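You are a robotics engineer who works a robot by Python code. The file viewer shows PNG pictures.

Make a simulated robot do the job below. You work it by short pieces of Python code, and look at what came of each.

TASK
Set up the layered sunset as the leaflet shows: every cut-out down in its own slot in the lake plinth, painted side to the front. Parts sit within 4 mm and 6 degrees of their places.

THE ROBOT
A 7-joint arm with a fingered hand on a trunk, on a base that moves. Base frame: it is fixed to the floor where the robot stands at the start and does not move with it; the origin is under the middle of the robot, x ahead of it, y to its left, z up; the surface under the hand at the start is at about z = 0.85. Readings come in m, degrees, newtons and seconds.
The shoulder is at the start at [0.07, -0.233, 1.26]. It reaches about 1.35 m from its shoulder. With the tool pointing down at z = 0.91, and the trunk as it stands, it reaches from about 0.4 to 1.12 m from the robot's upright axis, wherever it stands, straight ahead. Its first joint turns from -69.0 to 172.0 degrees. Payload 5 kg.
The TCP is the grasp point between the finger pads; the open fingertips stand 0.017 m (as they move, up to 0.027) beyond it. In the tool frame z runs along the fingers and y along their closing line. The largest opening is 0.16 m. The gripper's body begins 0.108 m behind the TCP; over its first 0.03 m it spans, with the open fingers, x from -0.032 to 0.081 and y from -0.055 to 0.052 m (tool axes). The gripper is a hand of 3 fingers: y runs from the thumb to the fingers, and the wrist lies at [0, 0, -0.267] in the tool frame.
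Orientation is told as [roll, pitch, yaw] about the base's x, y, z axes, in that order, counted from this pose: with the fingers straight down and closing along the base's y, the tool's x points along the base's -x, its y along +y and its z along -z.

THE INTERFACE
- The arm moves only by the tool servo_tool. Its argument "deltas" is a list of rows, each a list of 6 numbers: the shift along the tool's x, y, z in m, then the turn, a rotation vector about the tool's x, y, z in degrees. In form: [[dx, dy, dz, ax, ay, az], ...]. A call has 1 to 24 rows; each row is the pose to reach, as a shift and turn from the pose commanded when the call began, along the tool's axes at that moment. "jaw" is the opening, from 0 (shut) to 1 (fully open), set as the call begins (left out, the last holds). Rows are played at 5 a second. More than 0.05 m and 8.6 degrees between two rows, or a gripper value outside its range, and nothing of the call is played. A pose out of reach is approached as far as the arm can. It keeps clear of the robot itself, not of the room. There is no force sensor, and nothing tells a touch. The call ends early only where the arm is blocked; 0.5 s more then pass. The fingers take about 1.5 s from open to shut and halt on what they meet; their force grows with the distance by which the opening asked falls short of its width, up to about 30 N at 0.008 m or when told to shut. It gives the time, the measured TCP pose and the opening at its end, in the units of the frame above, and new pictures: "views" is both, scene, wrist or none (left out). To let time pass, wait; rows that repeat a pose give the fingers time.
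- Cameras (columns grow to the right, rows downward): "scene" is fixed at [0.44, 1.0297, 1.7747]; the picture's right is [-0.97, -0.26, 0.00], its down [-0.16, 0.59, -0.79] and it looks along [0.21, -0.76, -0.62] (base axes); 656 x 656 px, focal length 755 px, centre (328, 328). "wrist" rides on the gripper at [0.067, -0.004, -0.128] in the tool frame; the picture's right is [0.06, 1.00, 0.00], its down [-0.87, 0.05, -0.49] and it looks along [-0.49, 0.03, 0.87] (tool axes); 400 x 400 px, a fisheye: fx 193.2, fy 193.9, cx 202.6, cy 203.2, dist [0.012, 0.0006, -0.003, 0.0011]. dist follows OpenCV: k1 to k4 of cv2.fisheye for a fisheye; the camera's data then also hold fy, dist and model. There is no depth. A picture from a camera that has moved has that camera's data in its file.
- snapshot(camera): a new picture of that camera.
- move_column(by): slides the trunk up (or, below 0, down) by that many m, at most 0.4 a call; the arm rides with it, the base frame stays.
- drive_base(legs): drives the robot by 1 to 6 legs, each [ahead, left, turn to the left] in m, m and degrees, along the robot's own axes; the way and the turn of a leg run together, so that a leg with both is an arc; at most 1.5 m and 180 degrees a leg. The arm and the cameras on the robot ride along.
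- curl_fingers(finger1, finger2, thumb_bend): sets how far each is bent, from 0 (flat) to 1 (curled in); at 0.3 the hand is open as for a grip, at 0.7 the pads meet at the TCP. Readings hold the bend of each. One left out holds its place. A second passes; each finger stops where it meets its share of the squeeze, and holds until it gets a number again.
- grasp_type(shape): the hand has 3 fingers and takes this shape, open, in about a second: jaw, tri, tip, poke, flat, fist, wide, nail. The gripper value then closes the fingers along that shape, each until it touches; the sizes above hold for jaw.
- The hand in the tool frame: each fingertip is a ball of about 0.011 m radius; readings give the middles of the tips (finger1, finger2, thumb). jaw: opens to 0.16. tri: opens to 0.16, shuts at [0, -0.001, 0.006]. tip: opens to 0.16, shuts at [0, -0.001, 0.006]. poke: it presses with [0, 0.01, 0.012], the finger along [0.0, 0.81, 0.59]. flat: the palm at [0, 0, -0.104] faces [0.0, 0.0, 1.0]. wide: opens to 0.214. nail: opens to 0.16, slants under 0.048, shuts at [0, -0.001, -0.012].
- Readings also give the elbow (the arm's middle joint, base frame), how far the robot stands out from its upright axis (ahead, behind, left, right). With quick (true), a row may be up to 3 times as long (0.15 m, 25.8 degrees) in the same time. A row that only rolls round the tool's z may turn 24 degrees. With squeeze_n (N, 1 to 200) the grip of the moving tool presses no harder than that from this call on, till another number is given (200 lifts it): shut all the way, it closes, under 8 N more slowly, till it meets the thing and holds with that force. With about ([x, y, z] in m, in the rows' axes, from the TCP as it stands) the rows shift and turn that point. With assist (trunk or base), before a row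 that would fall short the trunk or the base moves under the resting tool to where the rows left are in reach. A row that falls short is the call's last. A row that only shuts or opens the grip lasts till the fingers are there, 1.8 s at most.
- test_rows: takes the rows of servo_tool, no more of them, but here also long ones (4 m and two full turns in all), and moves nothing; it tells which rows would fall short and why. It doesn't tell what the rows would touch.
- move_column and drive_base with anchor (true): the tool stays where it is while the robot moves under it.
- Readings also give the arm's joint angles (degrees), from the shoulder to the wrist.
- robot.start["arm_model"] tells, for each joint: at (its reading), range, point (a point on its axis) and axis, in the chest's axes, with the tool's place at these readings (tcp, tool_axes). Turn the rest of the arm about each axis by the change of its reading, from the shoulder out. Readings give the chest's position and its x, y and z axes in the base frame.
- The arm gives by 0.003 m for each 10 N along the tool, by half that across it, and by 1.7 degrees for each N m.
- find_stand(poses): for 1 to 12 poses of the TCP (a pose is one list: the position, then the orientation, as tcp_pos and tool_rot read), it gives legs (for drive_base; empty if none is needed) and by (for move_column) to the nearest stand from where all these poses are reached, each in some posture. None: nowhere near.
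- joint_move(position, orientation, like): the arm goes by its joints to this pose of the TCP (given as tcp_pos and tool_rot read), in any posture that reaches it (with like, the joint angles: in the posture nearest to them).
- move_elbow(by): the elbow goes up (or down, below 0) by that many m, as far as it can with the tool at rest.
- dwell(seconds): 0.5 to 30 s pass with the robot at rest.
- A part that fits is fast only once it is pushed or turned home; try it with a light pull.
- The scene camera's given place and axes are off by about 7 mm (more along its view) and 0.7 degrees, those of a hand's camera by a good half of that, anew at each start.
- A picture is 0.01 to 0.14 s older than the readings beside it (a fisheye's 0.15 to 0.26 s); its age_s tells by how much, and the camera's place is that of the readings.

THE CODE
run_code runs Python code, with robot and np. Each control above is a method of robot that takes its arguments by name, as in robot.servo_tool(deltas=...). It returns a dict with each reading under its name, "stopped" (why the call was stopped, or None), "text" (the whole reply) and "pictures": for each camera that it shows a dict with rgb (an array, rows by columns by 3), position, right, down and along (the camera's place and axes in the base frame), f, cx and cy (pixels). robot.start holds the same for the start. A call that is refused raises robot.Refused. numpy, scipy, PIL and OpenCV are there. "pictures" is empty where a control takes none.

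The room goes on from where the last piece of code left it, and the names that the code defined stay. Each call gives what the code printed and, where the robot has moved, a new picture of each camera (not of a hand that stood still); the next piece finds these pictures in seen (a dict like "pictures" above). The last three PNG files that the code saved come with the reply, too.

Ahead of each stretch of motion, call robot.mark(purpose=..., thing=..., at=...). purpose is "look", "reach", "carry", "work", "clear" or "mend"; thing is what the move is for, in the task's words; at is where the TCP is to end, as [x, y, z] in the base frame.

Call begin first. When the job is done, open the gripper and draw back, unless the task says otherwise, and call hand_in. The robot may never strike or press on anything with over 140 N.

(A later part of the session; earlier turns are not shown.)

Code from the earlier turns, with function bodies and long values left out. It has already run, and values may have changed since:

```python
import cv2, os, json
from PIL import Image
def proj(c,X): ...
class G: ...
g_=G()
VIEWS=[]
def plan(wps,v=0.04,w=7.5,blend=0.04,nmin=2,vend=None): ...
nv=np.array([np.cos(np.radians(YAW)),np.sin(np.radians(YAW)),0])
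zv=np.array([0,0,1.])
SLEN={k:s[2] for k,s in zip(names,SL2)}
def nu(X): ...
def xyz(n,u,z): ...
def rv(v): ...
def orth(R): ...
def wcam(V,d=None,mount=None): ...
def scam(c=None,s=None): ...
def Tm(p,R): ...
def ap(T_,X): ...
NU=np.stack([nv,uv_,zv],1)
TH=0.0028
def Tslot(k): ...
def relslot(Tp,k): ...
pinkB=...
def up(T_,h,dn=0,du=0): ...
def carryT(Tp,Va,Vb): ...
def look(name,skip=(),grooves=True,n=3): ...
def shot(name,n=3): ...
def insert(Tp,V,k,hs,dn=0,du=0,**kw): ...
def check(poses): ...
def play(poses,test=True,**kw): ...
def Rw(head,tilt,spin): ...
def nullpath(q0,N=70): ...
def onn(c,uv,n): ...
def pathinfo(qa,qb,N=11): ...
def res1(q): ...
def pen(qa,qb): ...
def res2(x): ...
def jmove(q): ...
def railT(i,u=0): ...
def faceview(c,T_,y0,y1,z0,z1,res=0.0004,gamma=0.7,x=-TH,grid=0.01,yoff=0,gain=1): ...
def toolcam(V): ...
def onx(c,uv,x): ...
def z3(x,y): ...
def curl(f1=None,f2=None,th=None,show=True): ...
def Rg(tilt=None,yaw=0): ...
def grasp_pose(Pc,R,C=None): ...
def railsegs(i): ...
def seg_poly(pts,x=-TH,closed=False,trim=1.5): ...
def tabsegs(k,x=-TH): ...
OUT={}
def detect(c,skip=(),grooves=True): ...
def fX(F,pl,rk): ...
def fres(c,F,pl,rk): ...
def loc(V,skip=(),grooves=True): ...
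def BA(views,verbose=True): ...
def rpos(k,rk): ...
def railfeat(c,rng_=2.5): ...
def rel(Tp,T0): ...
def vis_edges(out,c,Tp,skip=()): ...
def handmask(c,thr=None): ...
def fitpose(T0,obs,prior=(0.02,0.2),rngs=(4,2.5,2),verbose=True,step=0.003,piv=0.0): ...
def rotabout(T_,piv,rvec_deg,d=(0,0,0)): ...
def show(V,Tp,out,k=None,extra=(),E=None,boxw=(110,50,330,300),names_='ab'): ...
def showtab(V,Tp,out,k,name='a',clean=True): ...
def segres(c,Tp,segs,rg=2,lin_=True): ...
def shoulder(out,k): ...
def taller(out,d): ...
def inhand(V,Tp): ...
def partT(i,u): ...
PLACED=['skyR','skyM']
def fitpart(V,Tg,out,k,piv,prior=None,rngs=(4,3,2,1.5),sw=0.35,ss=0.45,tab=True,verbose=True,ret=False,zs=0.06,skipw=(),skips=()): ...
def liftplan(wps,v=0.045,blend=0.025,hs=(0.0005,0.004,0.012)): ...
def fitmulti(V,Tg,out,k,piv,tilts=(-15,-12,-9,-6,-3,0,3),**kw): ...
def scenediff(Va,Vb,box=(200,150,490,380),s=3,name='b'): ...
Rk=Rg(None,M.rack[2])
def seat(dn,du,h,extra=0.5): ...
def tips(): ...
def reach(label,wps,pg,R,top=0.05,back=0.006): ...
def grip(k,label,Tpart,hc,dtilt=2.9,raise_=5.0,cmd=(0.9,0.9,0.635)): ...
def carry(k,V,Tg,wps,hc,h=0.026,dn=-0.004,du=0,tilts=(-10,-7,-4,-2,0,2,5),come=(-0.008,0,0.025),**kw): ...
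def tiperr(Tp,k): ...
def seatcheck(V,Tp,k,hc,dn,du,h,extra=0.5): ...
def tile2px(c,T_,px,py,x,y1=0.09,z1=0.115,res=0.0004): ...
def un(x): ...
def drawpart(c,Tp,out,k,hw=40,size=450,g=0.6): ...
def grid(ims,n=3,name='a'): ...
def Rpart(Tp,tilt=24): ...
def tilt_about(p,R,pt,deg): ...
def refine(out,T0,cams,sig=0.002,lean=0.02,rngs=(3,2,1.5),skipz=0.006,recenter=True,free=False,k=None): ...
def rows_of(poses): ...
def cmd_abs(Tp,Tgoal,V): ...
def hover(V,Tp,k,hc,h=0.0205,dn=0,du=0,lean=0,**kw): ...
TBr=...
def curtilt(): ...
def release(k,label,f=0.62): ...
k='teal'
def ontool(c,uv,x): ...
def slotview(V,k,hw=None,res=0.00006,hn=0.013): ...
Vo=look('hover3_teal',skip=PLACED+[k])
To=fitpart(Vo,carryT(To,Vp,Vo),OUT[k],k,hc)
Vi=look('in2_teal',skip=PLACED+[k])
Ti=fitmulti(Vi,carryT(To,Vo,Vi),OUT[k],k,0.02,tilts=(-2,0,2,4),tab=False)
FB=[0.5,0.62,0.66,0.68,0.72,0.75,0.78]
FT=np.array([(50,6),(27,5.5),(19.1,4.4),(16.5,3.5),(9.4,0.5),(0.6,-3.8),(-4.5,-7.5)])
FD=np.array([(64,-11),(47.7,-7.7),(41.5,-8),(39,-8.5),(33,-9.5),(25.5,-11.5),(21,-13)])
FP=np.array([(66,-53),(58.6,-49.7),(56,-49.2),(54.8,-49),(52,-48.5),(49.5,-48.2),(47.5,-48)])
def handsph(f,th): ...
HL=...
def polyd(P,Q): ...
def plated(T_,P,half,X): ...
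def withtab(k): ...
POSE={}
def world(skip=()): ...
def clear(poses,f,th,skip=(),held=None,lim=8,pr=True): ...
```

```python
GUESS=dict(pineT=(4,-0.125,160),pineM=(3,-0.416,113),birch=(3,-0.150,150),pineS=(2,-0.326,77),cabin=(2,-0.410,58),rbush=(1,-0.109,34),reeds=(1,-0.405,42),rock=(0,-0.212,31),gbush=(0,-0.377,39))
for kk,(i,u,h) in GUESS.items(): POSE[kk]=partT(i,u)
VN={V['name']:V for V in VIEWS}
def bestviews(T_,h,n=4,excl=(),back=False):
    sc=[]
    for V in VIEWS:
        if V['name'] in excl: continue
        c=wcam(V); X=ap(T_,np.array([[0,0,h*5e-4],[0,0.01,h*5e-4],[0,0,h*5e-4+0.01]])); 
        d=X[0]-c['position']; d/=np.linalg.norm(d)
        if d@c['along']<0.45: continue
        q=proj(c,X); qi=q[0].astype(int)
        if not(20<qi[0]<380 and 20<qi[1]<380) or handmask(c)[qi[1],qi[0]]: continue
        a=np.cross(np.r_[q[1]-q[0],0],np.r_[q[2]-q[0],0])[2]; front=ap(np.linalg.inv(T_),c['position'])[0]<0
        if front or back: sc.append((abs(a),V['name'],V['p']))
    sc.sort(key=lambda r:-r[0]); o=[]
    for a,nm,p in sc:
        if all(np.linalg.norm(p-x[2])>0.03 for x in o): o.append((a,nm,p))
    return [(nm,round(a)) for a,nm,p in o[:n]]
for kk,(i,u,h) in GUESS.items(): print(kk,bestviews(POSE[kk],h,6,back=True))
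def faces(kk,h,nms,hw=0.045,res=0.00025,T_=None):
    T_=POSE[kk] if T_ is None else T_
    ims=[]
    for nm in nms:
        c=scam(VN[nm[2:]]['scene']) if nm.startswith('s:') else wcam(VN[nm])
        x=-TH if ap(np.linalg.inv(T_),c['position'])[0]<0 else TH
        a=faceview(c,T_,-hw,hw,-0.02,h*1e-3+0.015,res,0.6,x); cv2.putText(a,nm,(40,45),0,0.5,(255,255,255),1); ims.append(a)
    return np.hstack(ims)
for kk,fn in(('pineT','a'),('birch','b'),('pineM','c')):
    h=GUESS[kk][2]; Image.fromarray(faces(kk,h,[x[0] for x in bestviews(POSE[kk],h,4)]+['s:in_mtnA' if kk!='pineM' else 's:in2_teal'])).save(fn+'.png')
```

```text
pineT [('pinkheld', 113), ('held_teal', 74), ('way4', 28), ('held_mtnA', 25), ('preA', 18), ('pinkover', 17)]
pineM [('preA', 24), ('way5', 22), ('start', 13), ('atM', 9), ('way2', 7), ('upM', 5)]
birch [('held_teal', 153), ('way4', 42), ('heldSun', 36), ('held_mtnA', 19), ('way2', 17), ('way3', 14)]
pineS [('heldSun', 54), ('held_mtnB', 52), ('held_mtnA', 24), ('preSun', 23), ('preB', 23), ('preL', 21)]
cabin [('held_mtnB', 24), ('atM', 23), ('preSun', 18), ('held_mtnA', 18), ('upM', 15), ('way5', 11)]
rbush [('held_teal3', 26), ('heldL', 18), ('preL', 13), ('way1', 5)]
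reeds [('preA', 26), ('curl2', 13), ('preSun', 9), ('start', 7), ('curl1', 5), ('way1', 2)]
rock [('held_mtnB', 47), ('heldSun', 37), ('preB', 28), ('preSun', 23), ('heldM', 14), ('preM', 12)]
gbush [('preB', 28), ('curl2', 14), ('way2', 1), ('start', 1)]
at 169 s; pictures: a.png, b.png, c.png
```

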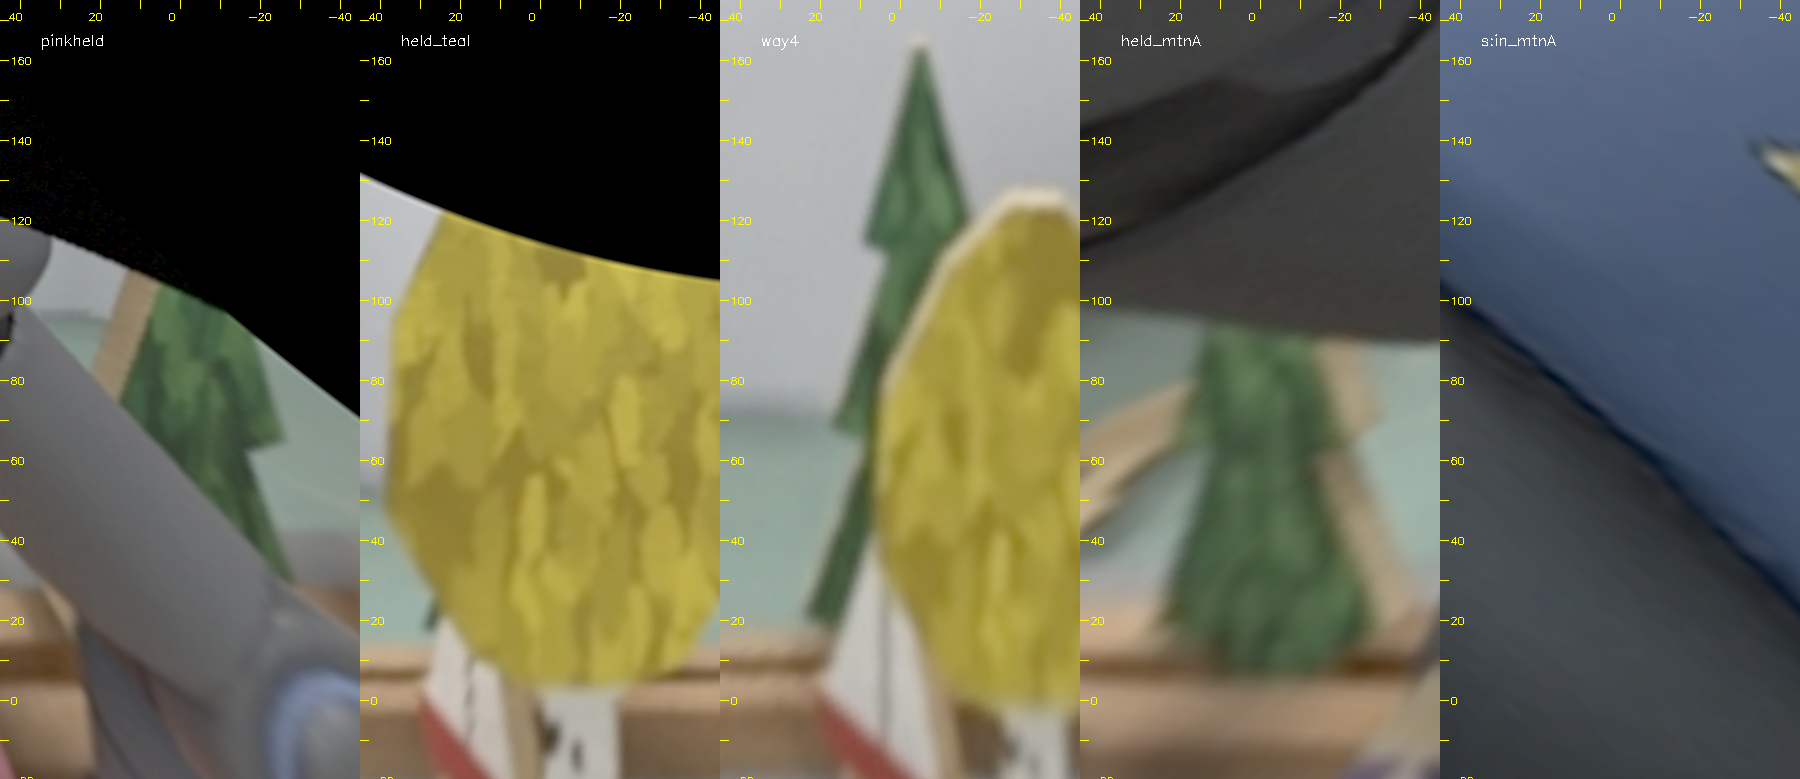

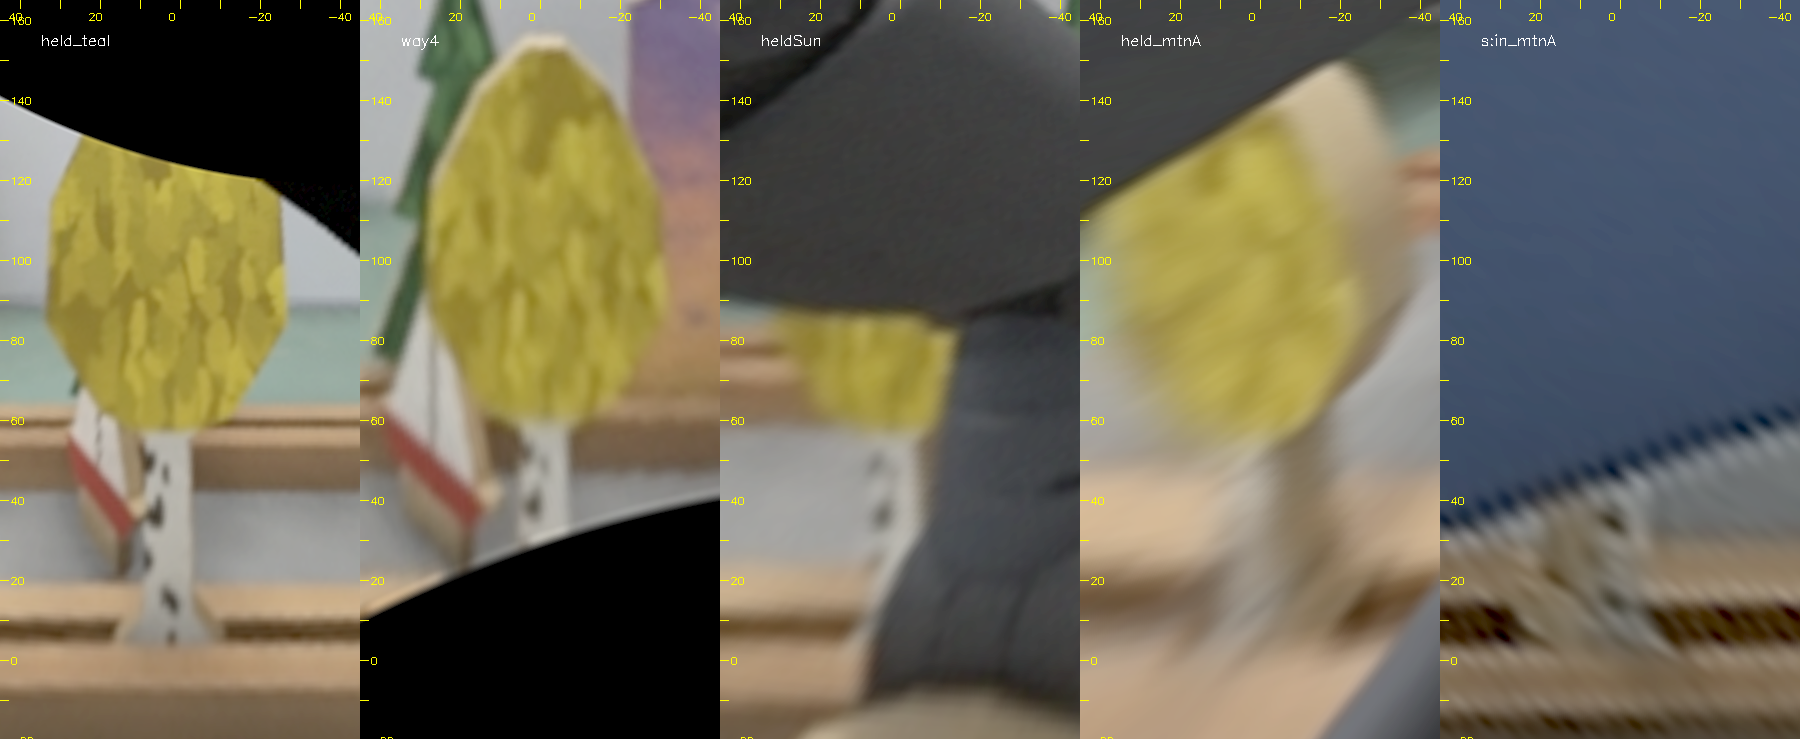

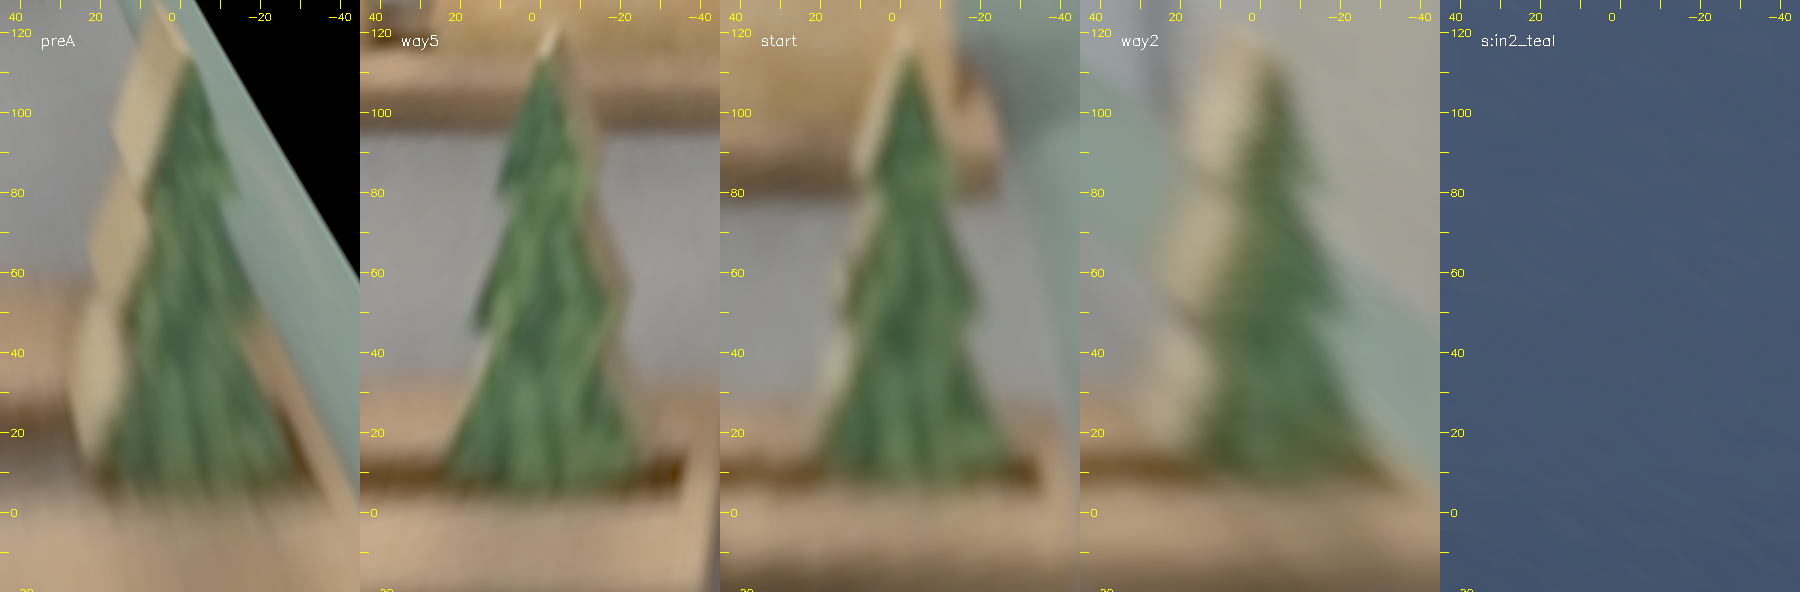

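```python
A=[]
for kk in('pineS','cabin','rbush','reeds','rock','gbush'):
    h=GUESS[kk][2]; n_=[x[0] for x in bestviews(POSE[kk],h,5)]; n_=(n_+['start','way1','way4','start'])[:5]
    A.append(faces(kk,h,n_))
Image.fromarray(np.vstack(A[:2])).save('a.png'); Image.fromarray(np.vstack(A[2:])).save('b.png')
```

```text
at 169 s; pictures: a.png, b.png
```

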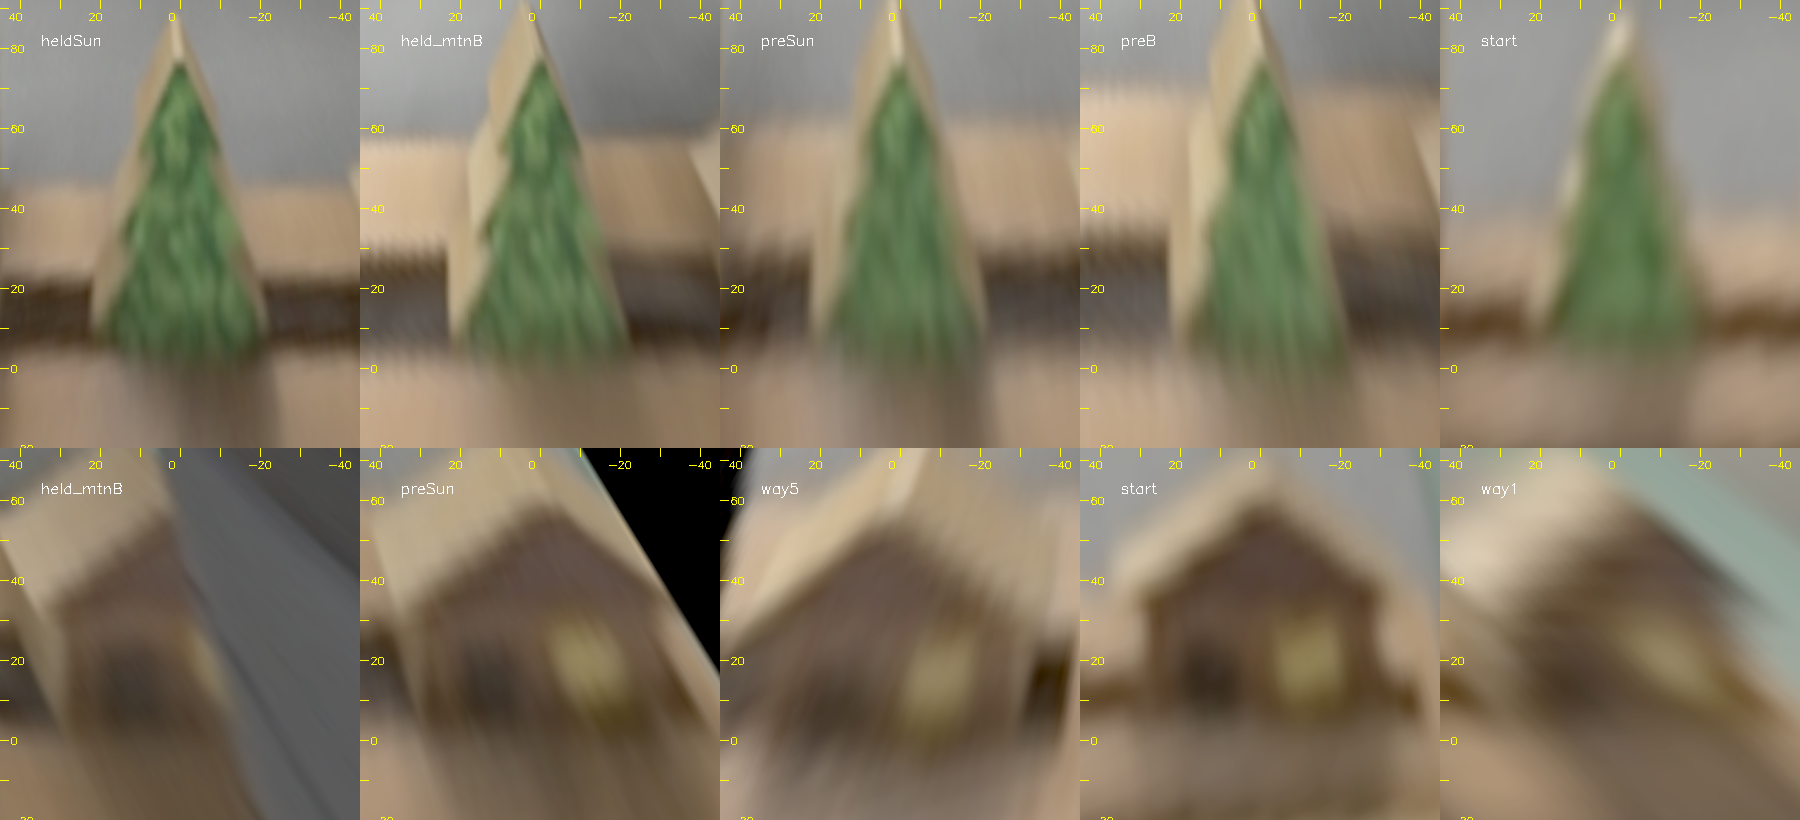

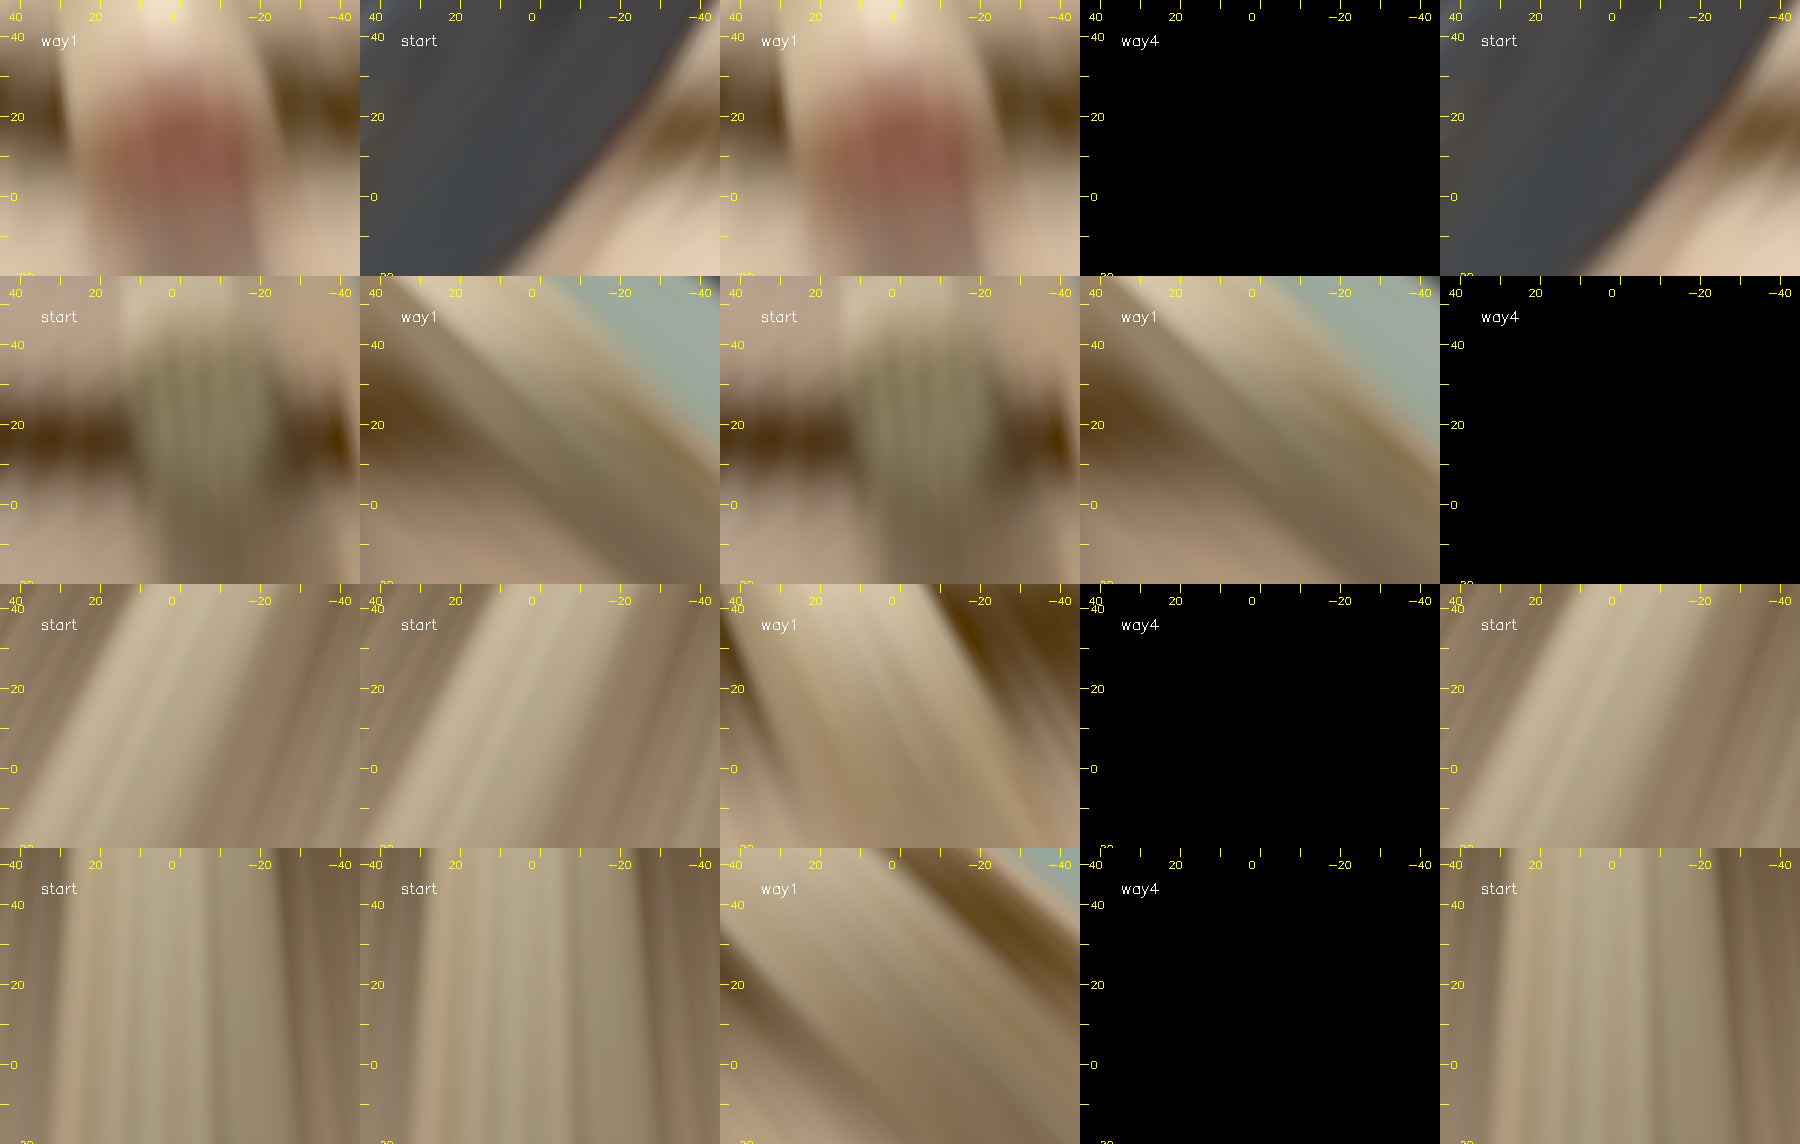

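```python
A=[]
for kk,n_ in(('rbush',['heldL','preL','pinkheld','s:start','s:in2_teal']),('reeds',['preA','curl2','held_mtnA','s:way1','s:in2_teal']),('rock',['held_mtnB','heldSun','preB','preSun','s:in2_teal']),('gbush',['preB','curl2','way5','s:way1','s:in2_teal'])):
    A.append(faces(kk,GUESS[kk][2],n_))
Image.fromarray(np.vstack(A)).save('a.png')
```

```text
at 169 s; pictures: a.png
```

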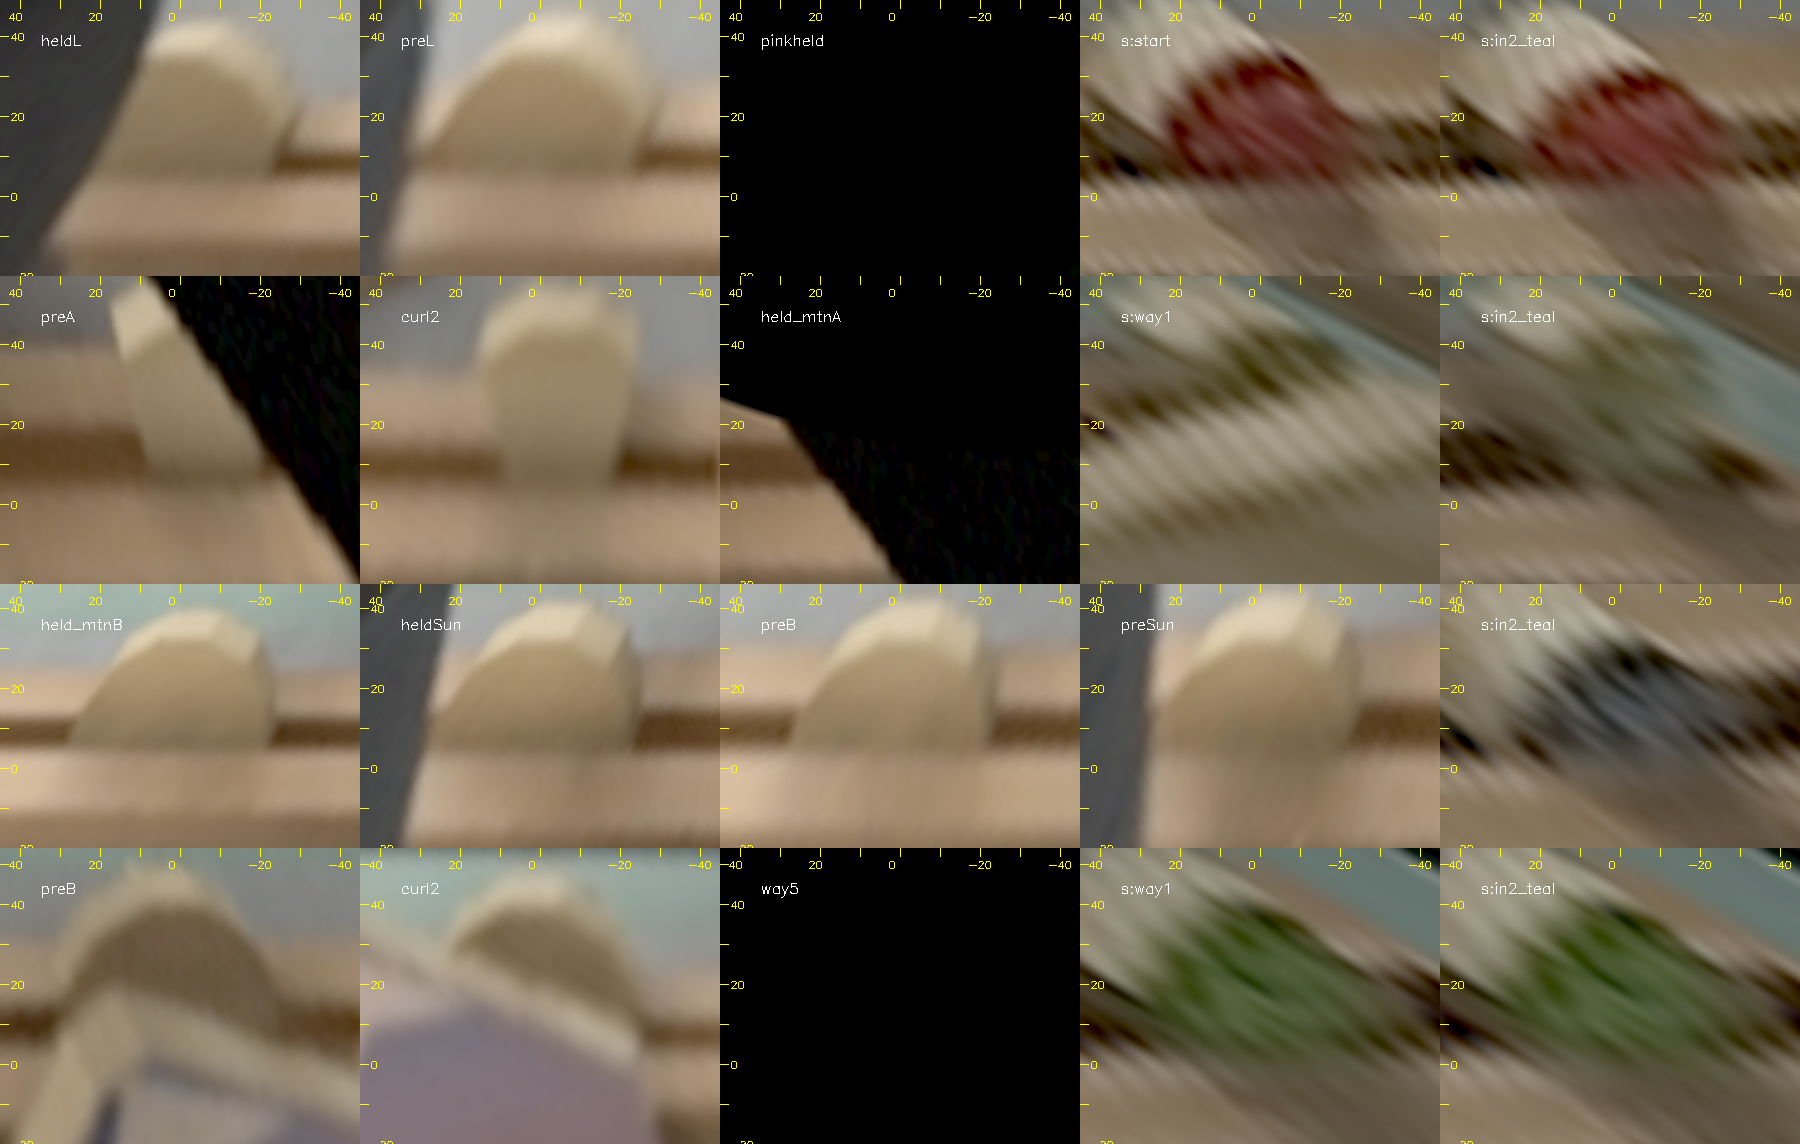

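```python
def sym(L,top=None): return list(L)+([top] if top else [])+[(-a,b) for a,b in L[::-1]]
OUT['pineT']=sym([(28,0),(28,10),(13,64),(21,66),(8,113),(13,114),(1,162)]); POSE['pineT']=partT(4,-0.128)
OUT['pineM']=sym([(25,0),(25,9),(12,45),(17,47),(7,79),(12,80),(1,114)]); POSE['pineM']=partT(3,-0.419)
OUT['birch']=sym([(14,0),(14,5),(6.5,16),(6,57),(13,59),(29.5,86),(28.5,116),(18,140),(5,152)]); POSE['birch']=partT(3,-0.148)
OUT['pineS']=sym([(22,0),(22,6),(10,31),(14,32),(6.5,53),(10,54),(1,77)]); POSE['pineS']=partT(2,-0.3255)
OUT['cabin']=sym([(27,0),(27,32),(31,33),(4,56)]); POSE['cabin']=partT(2,-0.410)
OUT['rbush']=[(24,0),(25,15),(16,29),(3,35),(-9,34),(-20,26),(-26,15),(-23,0)]; POSE['rbush']=partT(1,-0.1085)
OUT['reeds']=sym([(13,0),(18,35),(7,44)]); POSE['reeds']=partT(1,-0.4095)
OUT['rock']=[(26,0),(24,8),(14,24),(5,31),(-9,31),(-19,25),(-25,10),(-23,0)]; POSE['rock']=partT(0,-0.210)
OUT['gbush']=[(27,0),(28,15),(20,31),(7,39),(-6,39),(-19,31),(-27,15),(-26,0)]; POSE['gbush']=partT(0,-0.375)
OUT['fence']=[(34,0),(34,30),(-34,30),(-34,0)]; POSE['fence']=Tm(xyz(0.74,-0.405,0.872),NU)
OUT['boat']=[(20,0),(27,14),(22,16),(1,67),(-22,16),(-27,14),(-20,0)]; POSE['boat']=Tm(xyz(0.897,-0.117,0.872),rv(zv*np.radians(-50))@NU)
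OUT['skyR']=[(60,0),(60,185),(-60,150),(-60,0)]
print(PLACED, pinkB if 'pinkB' in globals() else None)
for hc_,y in((0.024,-0.010),(0.026,-0.012)):
    pg,_=grasp_pose(ap(TBr,[0,y,hc_]),Rk)
    for f in(0.62,0.66,0.72,0.76): clear([(pg+0.05*zv+0.006*nv,Rk),(pg,Rk)],f,0.61)
```

```text
['skyR', 'skyM', 'skyL', 'sun', 'mtnA', 'mtnB'] [(array([0.0028, 0.0595, 0.1   ]), array([0.0028, 0.0595, 0.178 ])), (array([0.0028, 0.0595, 0.002 ]), array([0.0028, 0.0595, 0.025 ])), (array([-0.0028, -0.0595,  0.095 ]), array([-0.0028, -0.0595,  0.132 ])), (array([-0.0028,  0.0595,  0.1   ]), array([-0.0028,  0.0595,  0.176 ]))]
clear f0.62 th0.61 {'rail0': (0.1, 'f1 middle', '13/13'), 'brown': (2.8, 'th distal', '13/13')}
clear f0.66 th0.61 {'rail0': (5.3, 'f1 middle', '13/13'), 'rail1': (5.6, 'f2 distal', '13/13'), 'brown': (2.8, 'th distal', '13/13')}
clear f0.72 th0.61 {'rail1': (2.9, 'f2 distal', '13/13'), 'brown': (2.8, 'th distal', '13/13')}
clear f0.76 th0.61 {'brown': (-1.8, 'f1 distal', '7/13')}
clear f0.62 th0.61 {'rail0': (1.2, 'f1 middle', '13/13'), 'brown': (2.8, 'th distal', '13/13')}
clear f0.66 th0.61 {'rail0': (6.7, 'f1 middle', '13/13'), 'rail1': (6.1, 'f2 distal', '13/13'), 'brown': (2.8, 'th distal', '13/13')}
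clear f0.72 th0.61 {'rail1': (4.5, 'f2 distal', '13/13'), 'brown': (2.8, 'th distal', '13/13')}
clear f0.76 th0.61 {'brown': (-1.6, 'f1 distal', '8/13')}
at 169 s; pictures: none, as the robot has not moved
```

```python
def reachplan(wps,pg,R,top=0.05,back=0.006,start=None):
    nb=R@np.array([0,-1,0]); nb[2]=0; nb/=np.linalg.norm(nb)
    p0,R0_=g_.p,g_.R
    if start is not None: g_.p,g_.R=start
    try: pl=plan(wps+[(pg+back*nb+(top+0.02)*zv,R),(pg+back*nb*0.8+(top-0.012)*zv,R)],v=0.046,blend=0.02)
    finally: g_.p,g_.R=p0,R0_
    return pl+[(pg+nb*b+h*zv,R) for b,h in((0.6*back,(top-0.012)*0.62),(0.35*back,(top-0.012)*0.28),(0.1*back,0.003),(0,0))]
hc=0.028; pg,_=grasp_pose(ap(TBr,[0,-0.011,hc]),Rk)
pr=g_.p+xyz(-0.001,0,0.022)
pl=reachplan([(g_.p+xyz(-0.003,0,0.06),g_.R),(xyz(0.69,0.33,0.985),Rk),(xyz(0.675,-0.15,0.985),Rk)],pg,Rk,start=(pr,g_.R))
POSE['teal']=Tslot('teal')
clear([(pr,g_.R)]+pl,0.615,0.615); print(len(pl),check(pl[1::2]))
```

```text
clear f0.61 th0.61 {'rail0': (2.1, 'f1 middle', '216/216'), 'mtnA': (3.3, 'th middle', '0/216'), 'teal': (-1.5, 'th distal', '4/216'), 'brown': (1.9, 'th distal', '216/216')}
23 (True, 'every row is in reach')
at 169 s; pictures: scene, wrist
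```

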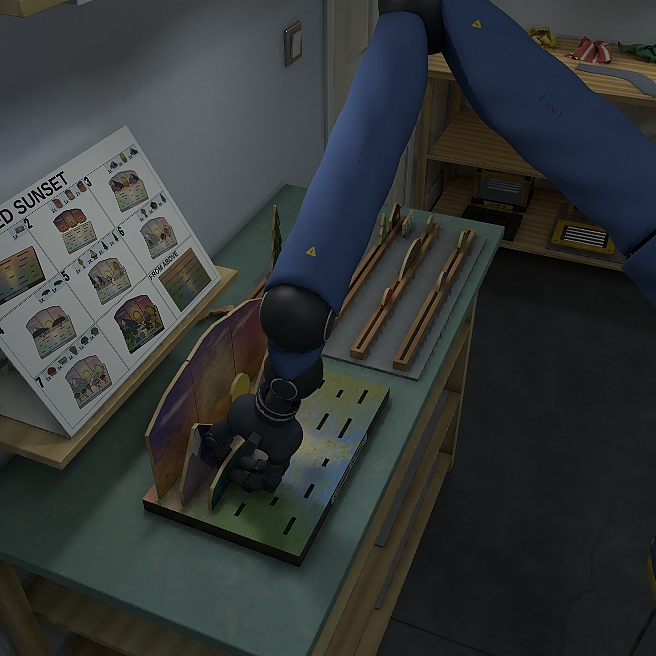

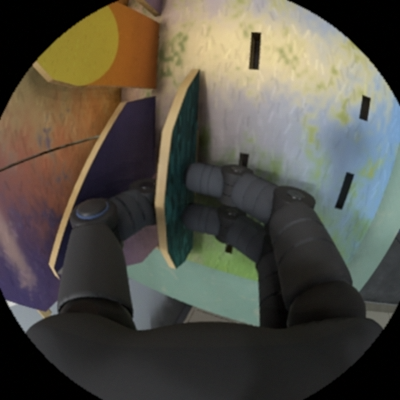

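```python
play([(g_.p-0.002*zv,g_.R)])
robot.mark(purpose='clear',thing='teal hill',at=(g_.p+0.06*zv).tolist())
curl(0.745,0.745,0.605); PLACED.append('teal')
Vi=look('rel_teal',skip=PLACED)
Ti=fitmulti(Vi,Tslot(k),OUT[k],k,0.0,tilts=(-3,0,2),tab=False); print(relslot(Ti,k))
Image.fromarray(slotview(Vi,k,hw=0.09,res=0.00012,hn=0.025)).save('a.png')
```

```text
t 169.1 tcp [0.7789, 0.3133, 0.8905] [-22.0, 1.0, 81.8] err mm [-0.4  0.4  1.7] [ 0.26 -0.12  0.12] w 0.0142 q [-48.5, 137.1, 26.1, 126.6, -51.1, -16.0, 5.9]
bend [0.74, 0.75, 0.6] tips [[15.3, 1.5, 0.7], [-15.5, -0.1, -1.8], [0.5, -32.5, 4.8]] w 0.0228 None
  (frames: 12)
rel_teal feat 4 slots 4 rms 1.09 | vs cmd: vis [ 0.8 -0.   1.1] [ 0.11 -0.08  0.02] read [-0.4  1.2  0.3] sd [0.16 0.21 0.33]
[(np.float64(0.53), 2), (np.float64(0.53), 0), (np.float64(0.53), -3)]
fit n [99, 69] med 0.35 shift [ 0.  0. -0.] [ 0.05 -0.02  0.02]
(array([ 0.19, -0.21, -2.9 ]), array([ 0.17, -0.41,  0.2 ]))
at 170 s; pictures: scene, wrist, a.png
```

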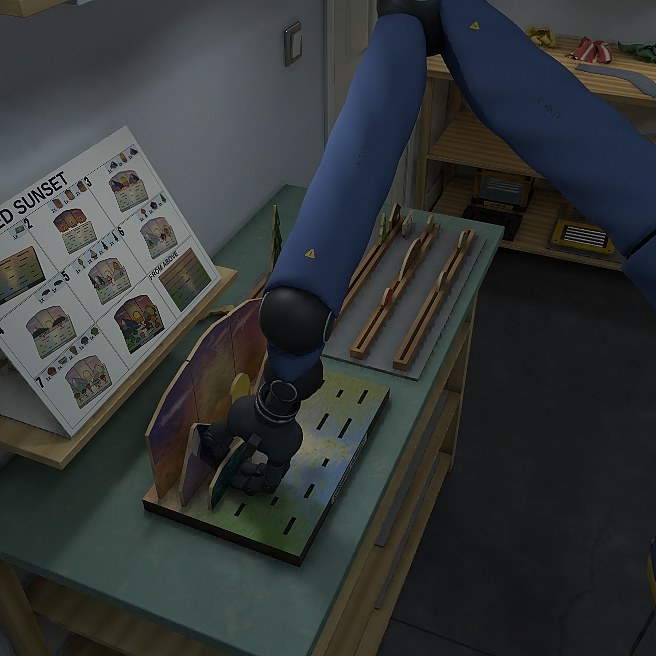

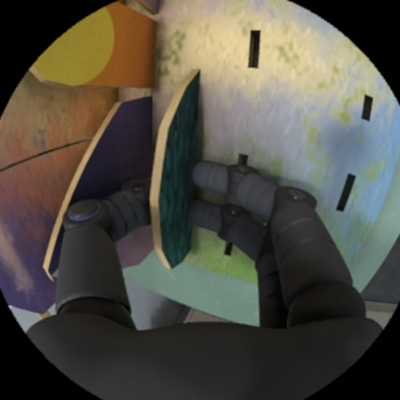

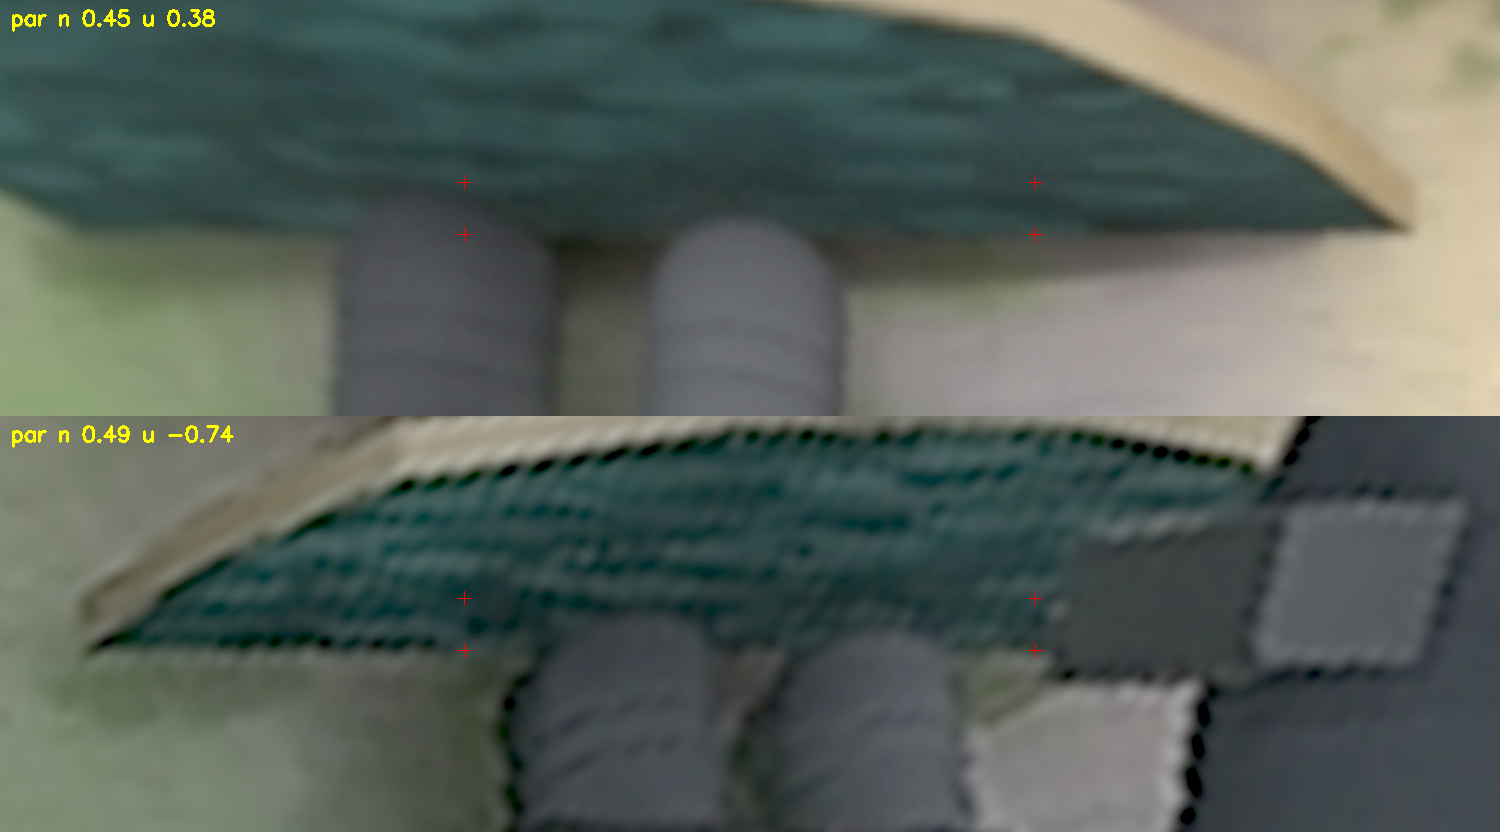

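```python
OUT['teal']=[(a,max(b-2.9,0)) for a,b in OUT['teal']]
k='brown'
p0=g_.p.copy(); play([(p0+xyz(0.0005,0,0.005),g_.R),(p0+xyz(0.001,0,0.024),g_.R)],quiet=True)
robot.mark(purpose='reach',thing='brown hill',at=pg.tolist())
pl=reachplan([(g_.p+xyz(0,0,0.055),g_.R),(xyz(0.69,0.33,0.985),Rk),(xyz(0.675,-0.15,0.985),Rk)],pg,Rk)
c_=clear([(g_.p,g_.R)]+pl,0.615,0.615)
if min(v[0] for v in c_.values())>0.5:
    play(pl,jaw=0.22); tips()
    V=look('atBrown',skip=PLACED)
    o,TB_=refine(OUT[k],TBr,[(wcam(V),0.35),(scam(V['scene']),0.5),(wcam(VN['preSun']),0.4),(wcam(VN['held_mtnB']),0.4),(wcam(VN['held_teal']),0.4)])
    show(V,TB_,o,k); inhand(V,TB_)
```

```text
clear f0.61 th0.61 {'rail0': (2.1, 'f1 middle', '218/218'), 'mtnA': (1.3, 'th middle', '0/218'), 'teal': (1.3, 'th distal', '0/218'), 'brown': (1.9, 'th distal', '218/218')}
t 176.7 tcp [0.626, -0.3669, 0.8966] [-23.8, 0.0, 82.8] err mm [-2.  -0.7  1.2] [0.03 0.2  0.15] w 0.035 q [31.8, 123.9, -78.7, 102.5, -20.7, 11.3, -67.7]
bend [0.61, 0.62, 0.61] tips [[14.8, 28.0, 5.5], [-15.2, 27.0, 5.5], [-0.3, -29.9, 5.9]]
  (frames: 12)
atBrown feat 80 slots 0 rms 0.94 | vs cmd: vis [ 0.4 -0.3  3.2] [-0.07  0.35  0.01] read [-1.9 -1.   1.2] sd [0.19 1.   0.25]
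outline [[71.2, 0.0], [55.6, 19.7], [33.3, 35.6], [-0.1, 44.3], [-35.0, 44.1], [-61.4, 35.5], [-70.6, 18.8], [-71.2, 0.0]] pose (array([-0.26,  1.85, -0.  ]), array([ 0.  ,  0.16, -0.06])) med 0.31 [96, 86, 78, 103, 25]
in hand: tilt 24.3 yaw 0.1 C [-13.1 -13.4   1.2] h 30.8
at 177 s; pictures: scene, wrist, a.png
```

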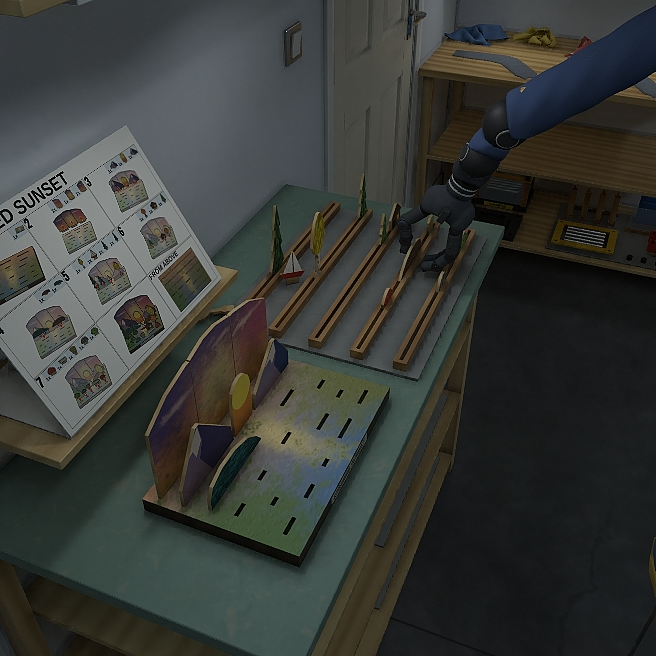

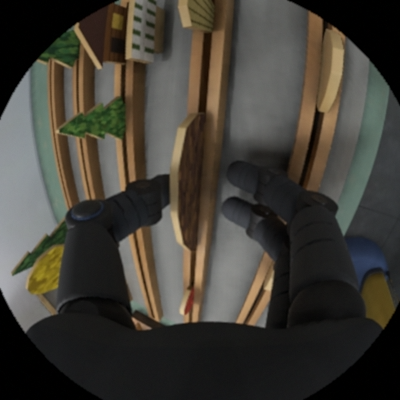

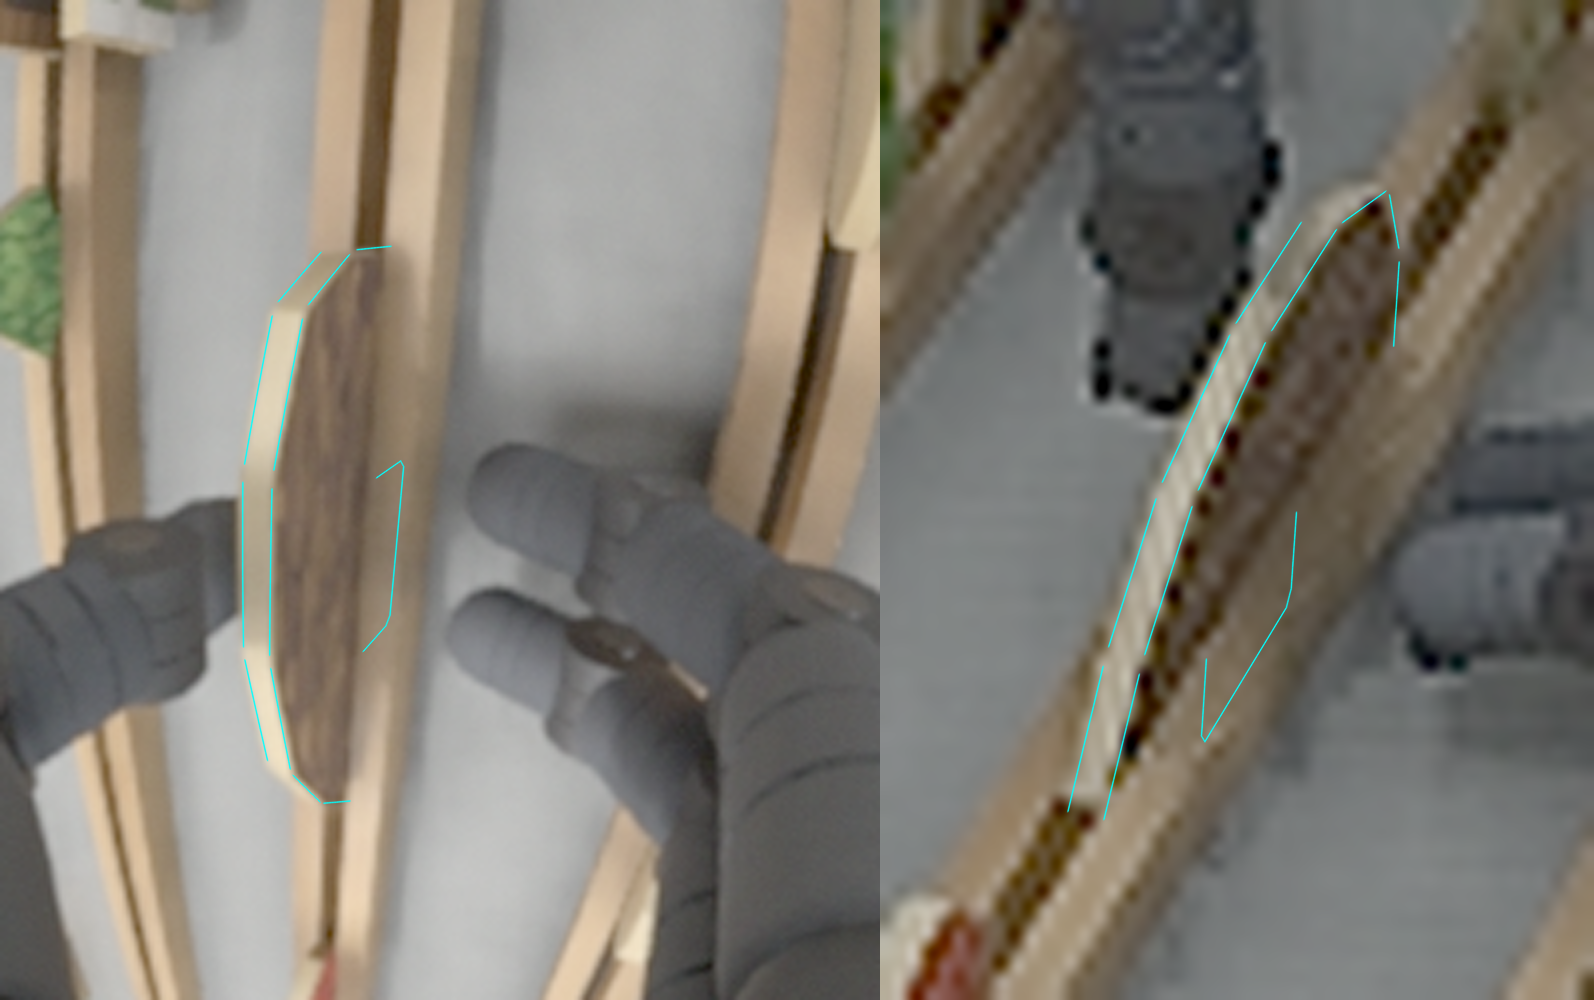

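```python
OUT[k]=o; TBr=TB_; POSE[k]=TBr; hc=0.027
Vh,Tg=grip(k,'brown hill',TBr,0.030,dtilt=0,raise_=3)
Tg=fitmulti(Vh,Tg,OUT[k],k,hc,tilts=(-4,-2,0,2,4),tab=False); print(rel(Tg,TBr)); Hh=inhand(Vh,Tg); show(Vh,Tg,OUT[k],k)
```

```text
bend [0.75, 0.75, 0.63] tips [[15.5, 2.4, -3.1], [-15.1, 2.2, -4.0], [0.1, -25.9, 4.9]] w 0.0173 None
  (frames: 12)
held_brown feat 73 slots 0 rms 0.55 | vs cmd: vis [ 0.7 -0.4  1.9] [-0.14  0.3   0.02] read [-1.5 -1.2  1.3] sd [0.18 1.   0.22]
[(np.float64(0.5), 0), (np.float64(0.51), -4), (np.float64(0.51), -2), (np.float64(1.94), 4), (np.float64(2.0), 2)]
fit n [79, 64] med 0.2 shift [ 0.  0. -0.] [-0.   -0.11  0.01]
(array([ 0.31,  0.17, -0.03]), array([ 0.06, -3.69,  0.1 ]))
in hand: tilt 20.6 yaw 0.1 C [-13.3 -11.4   1.2] h 28.8
at 178 s; pictures: scene, wrist, a.png
```

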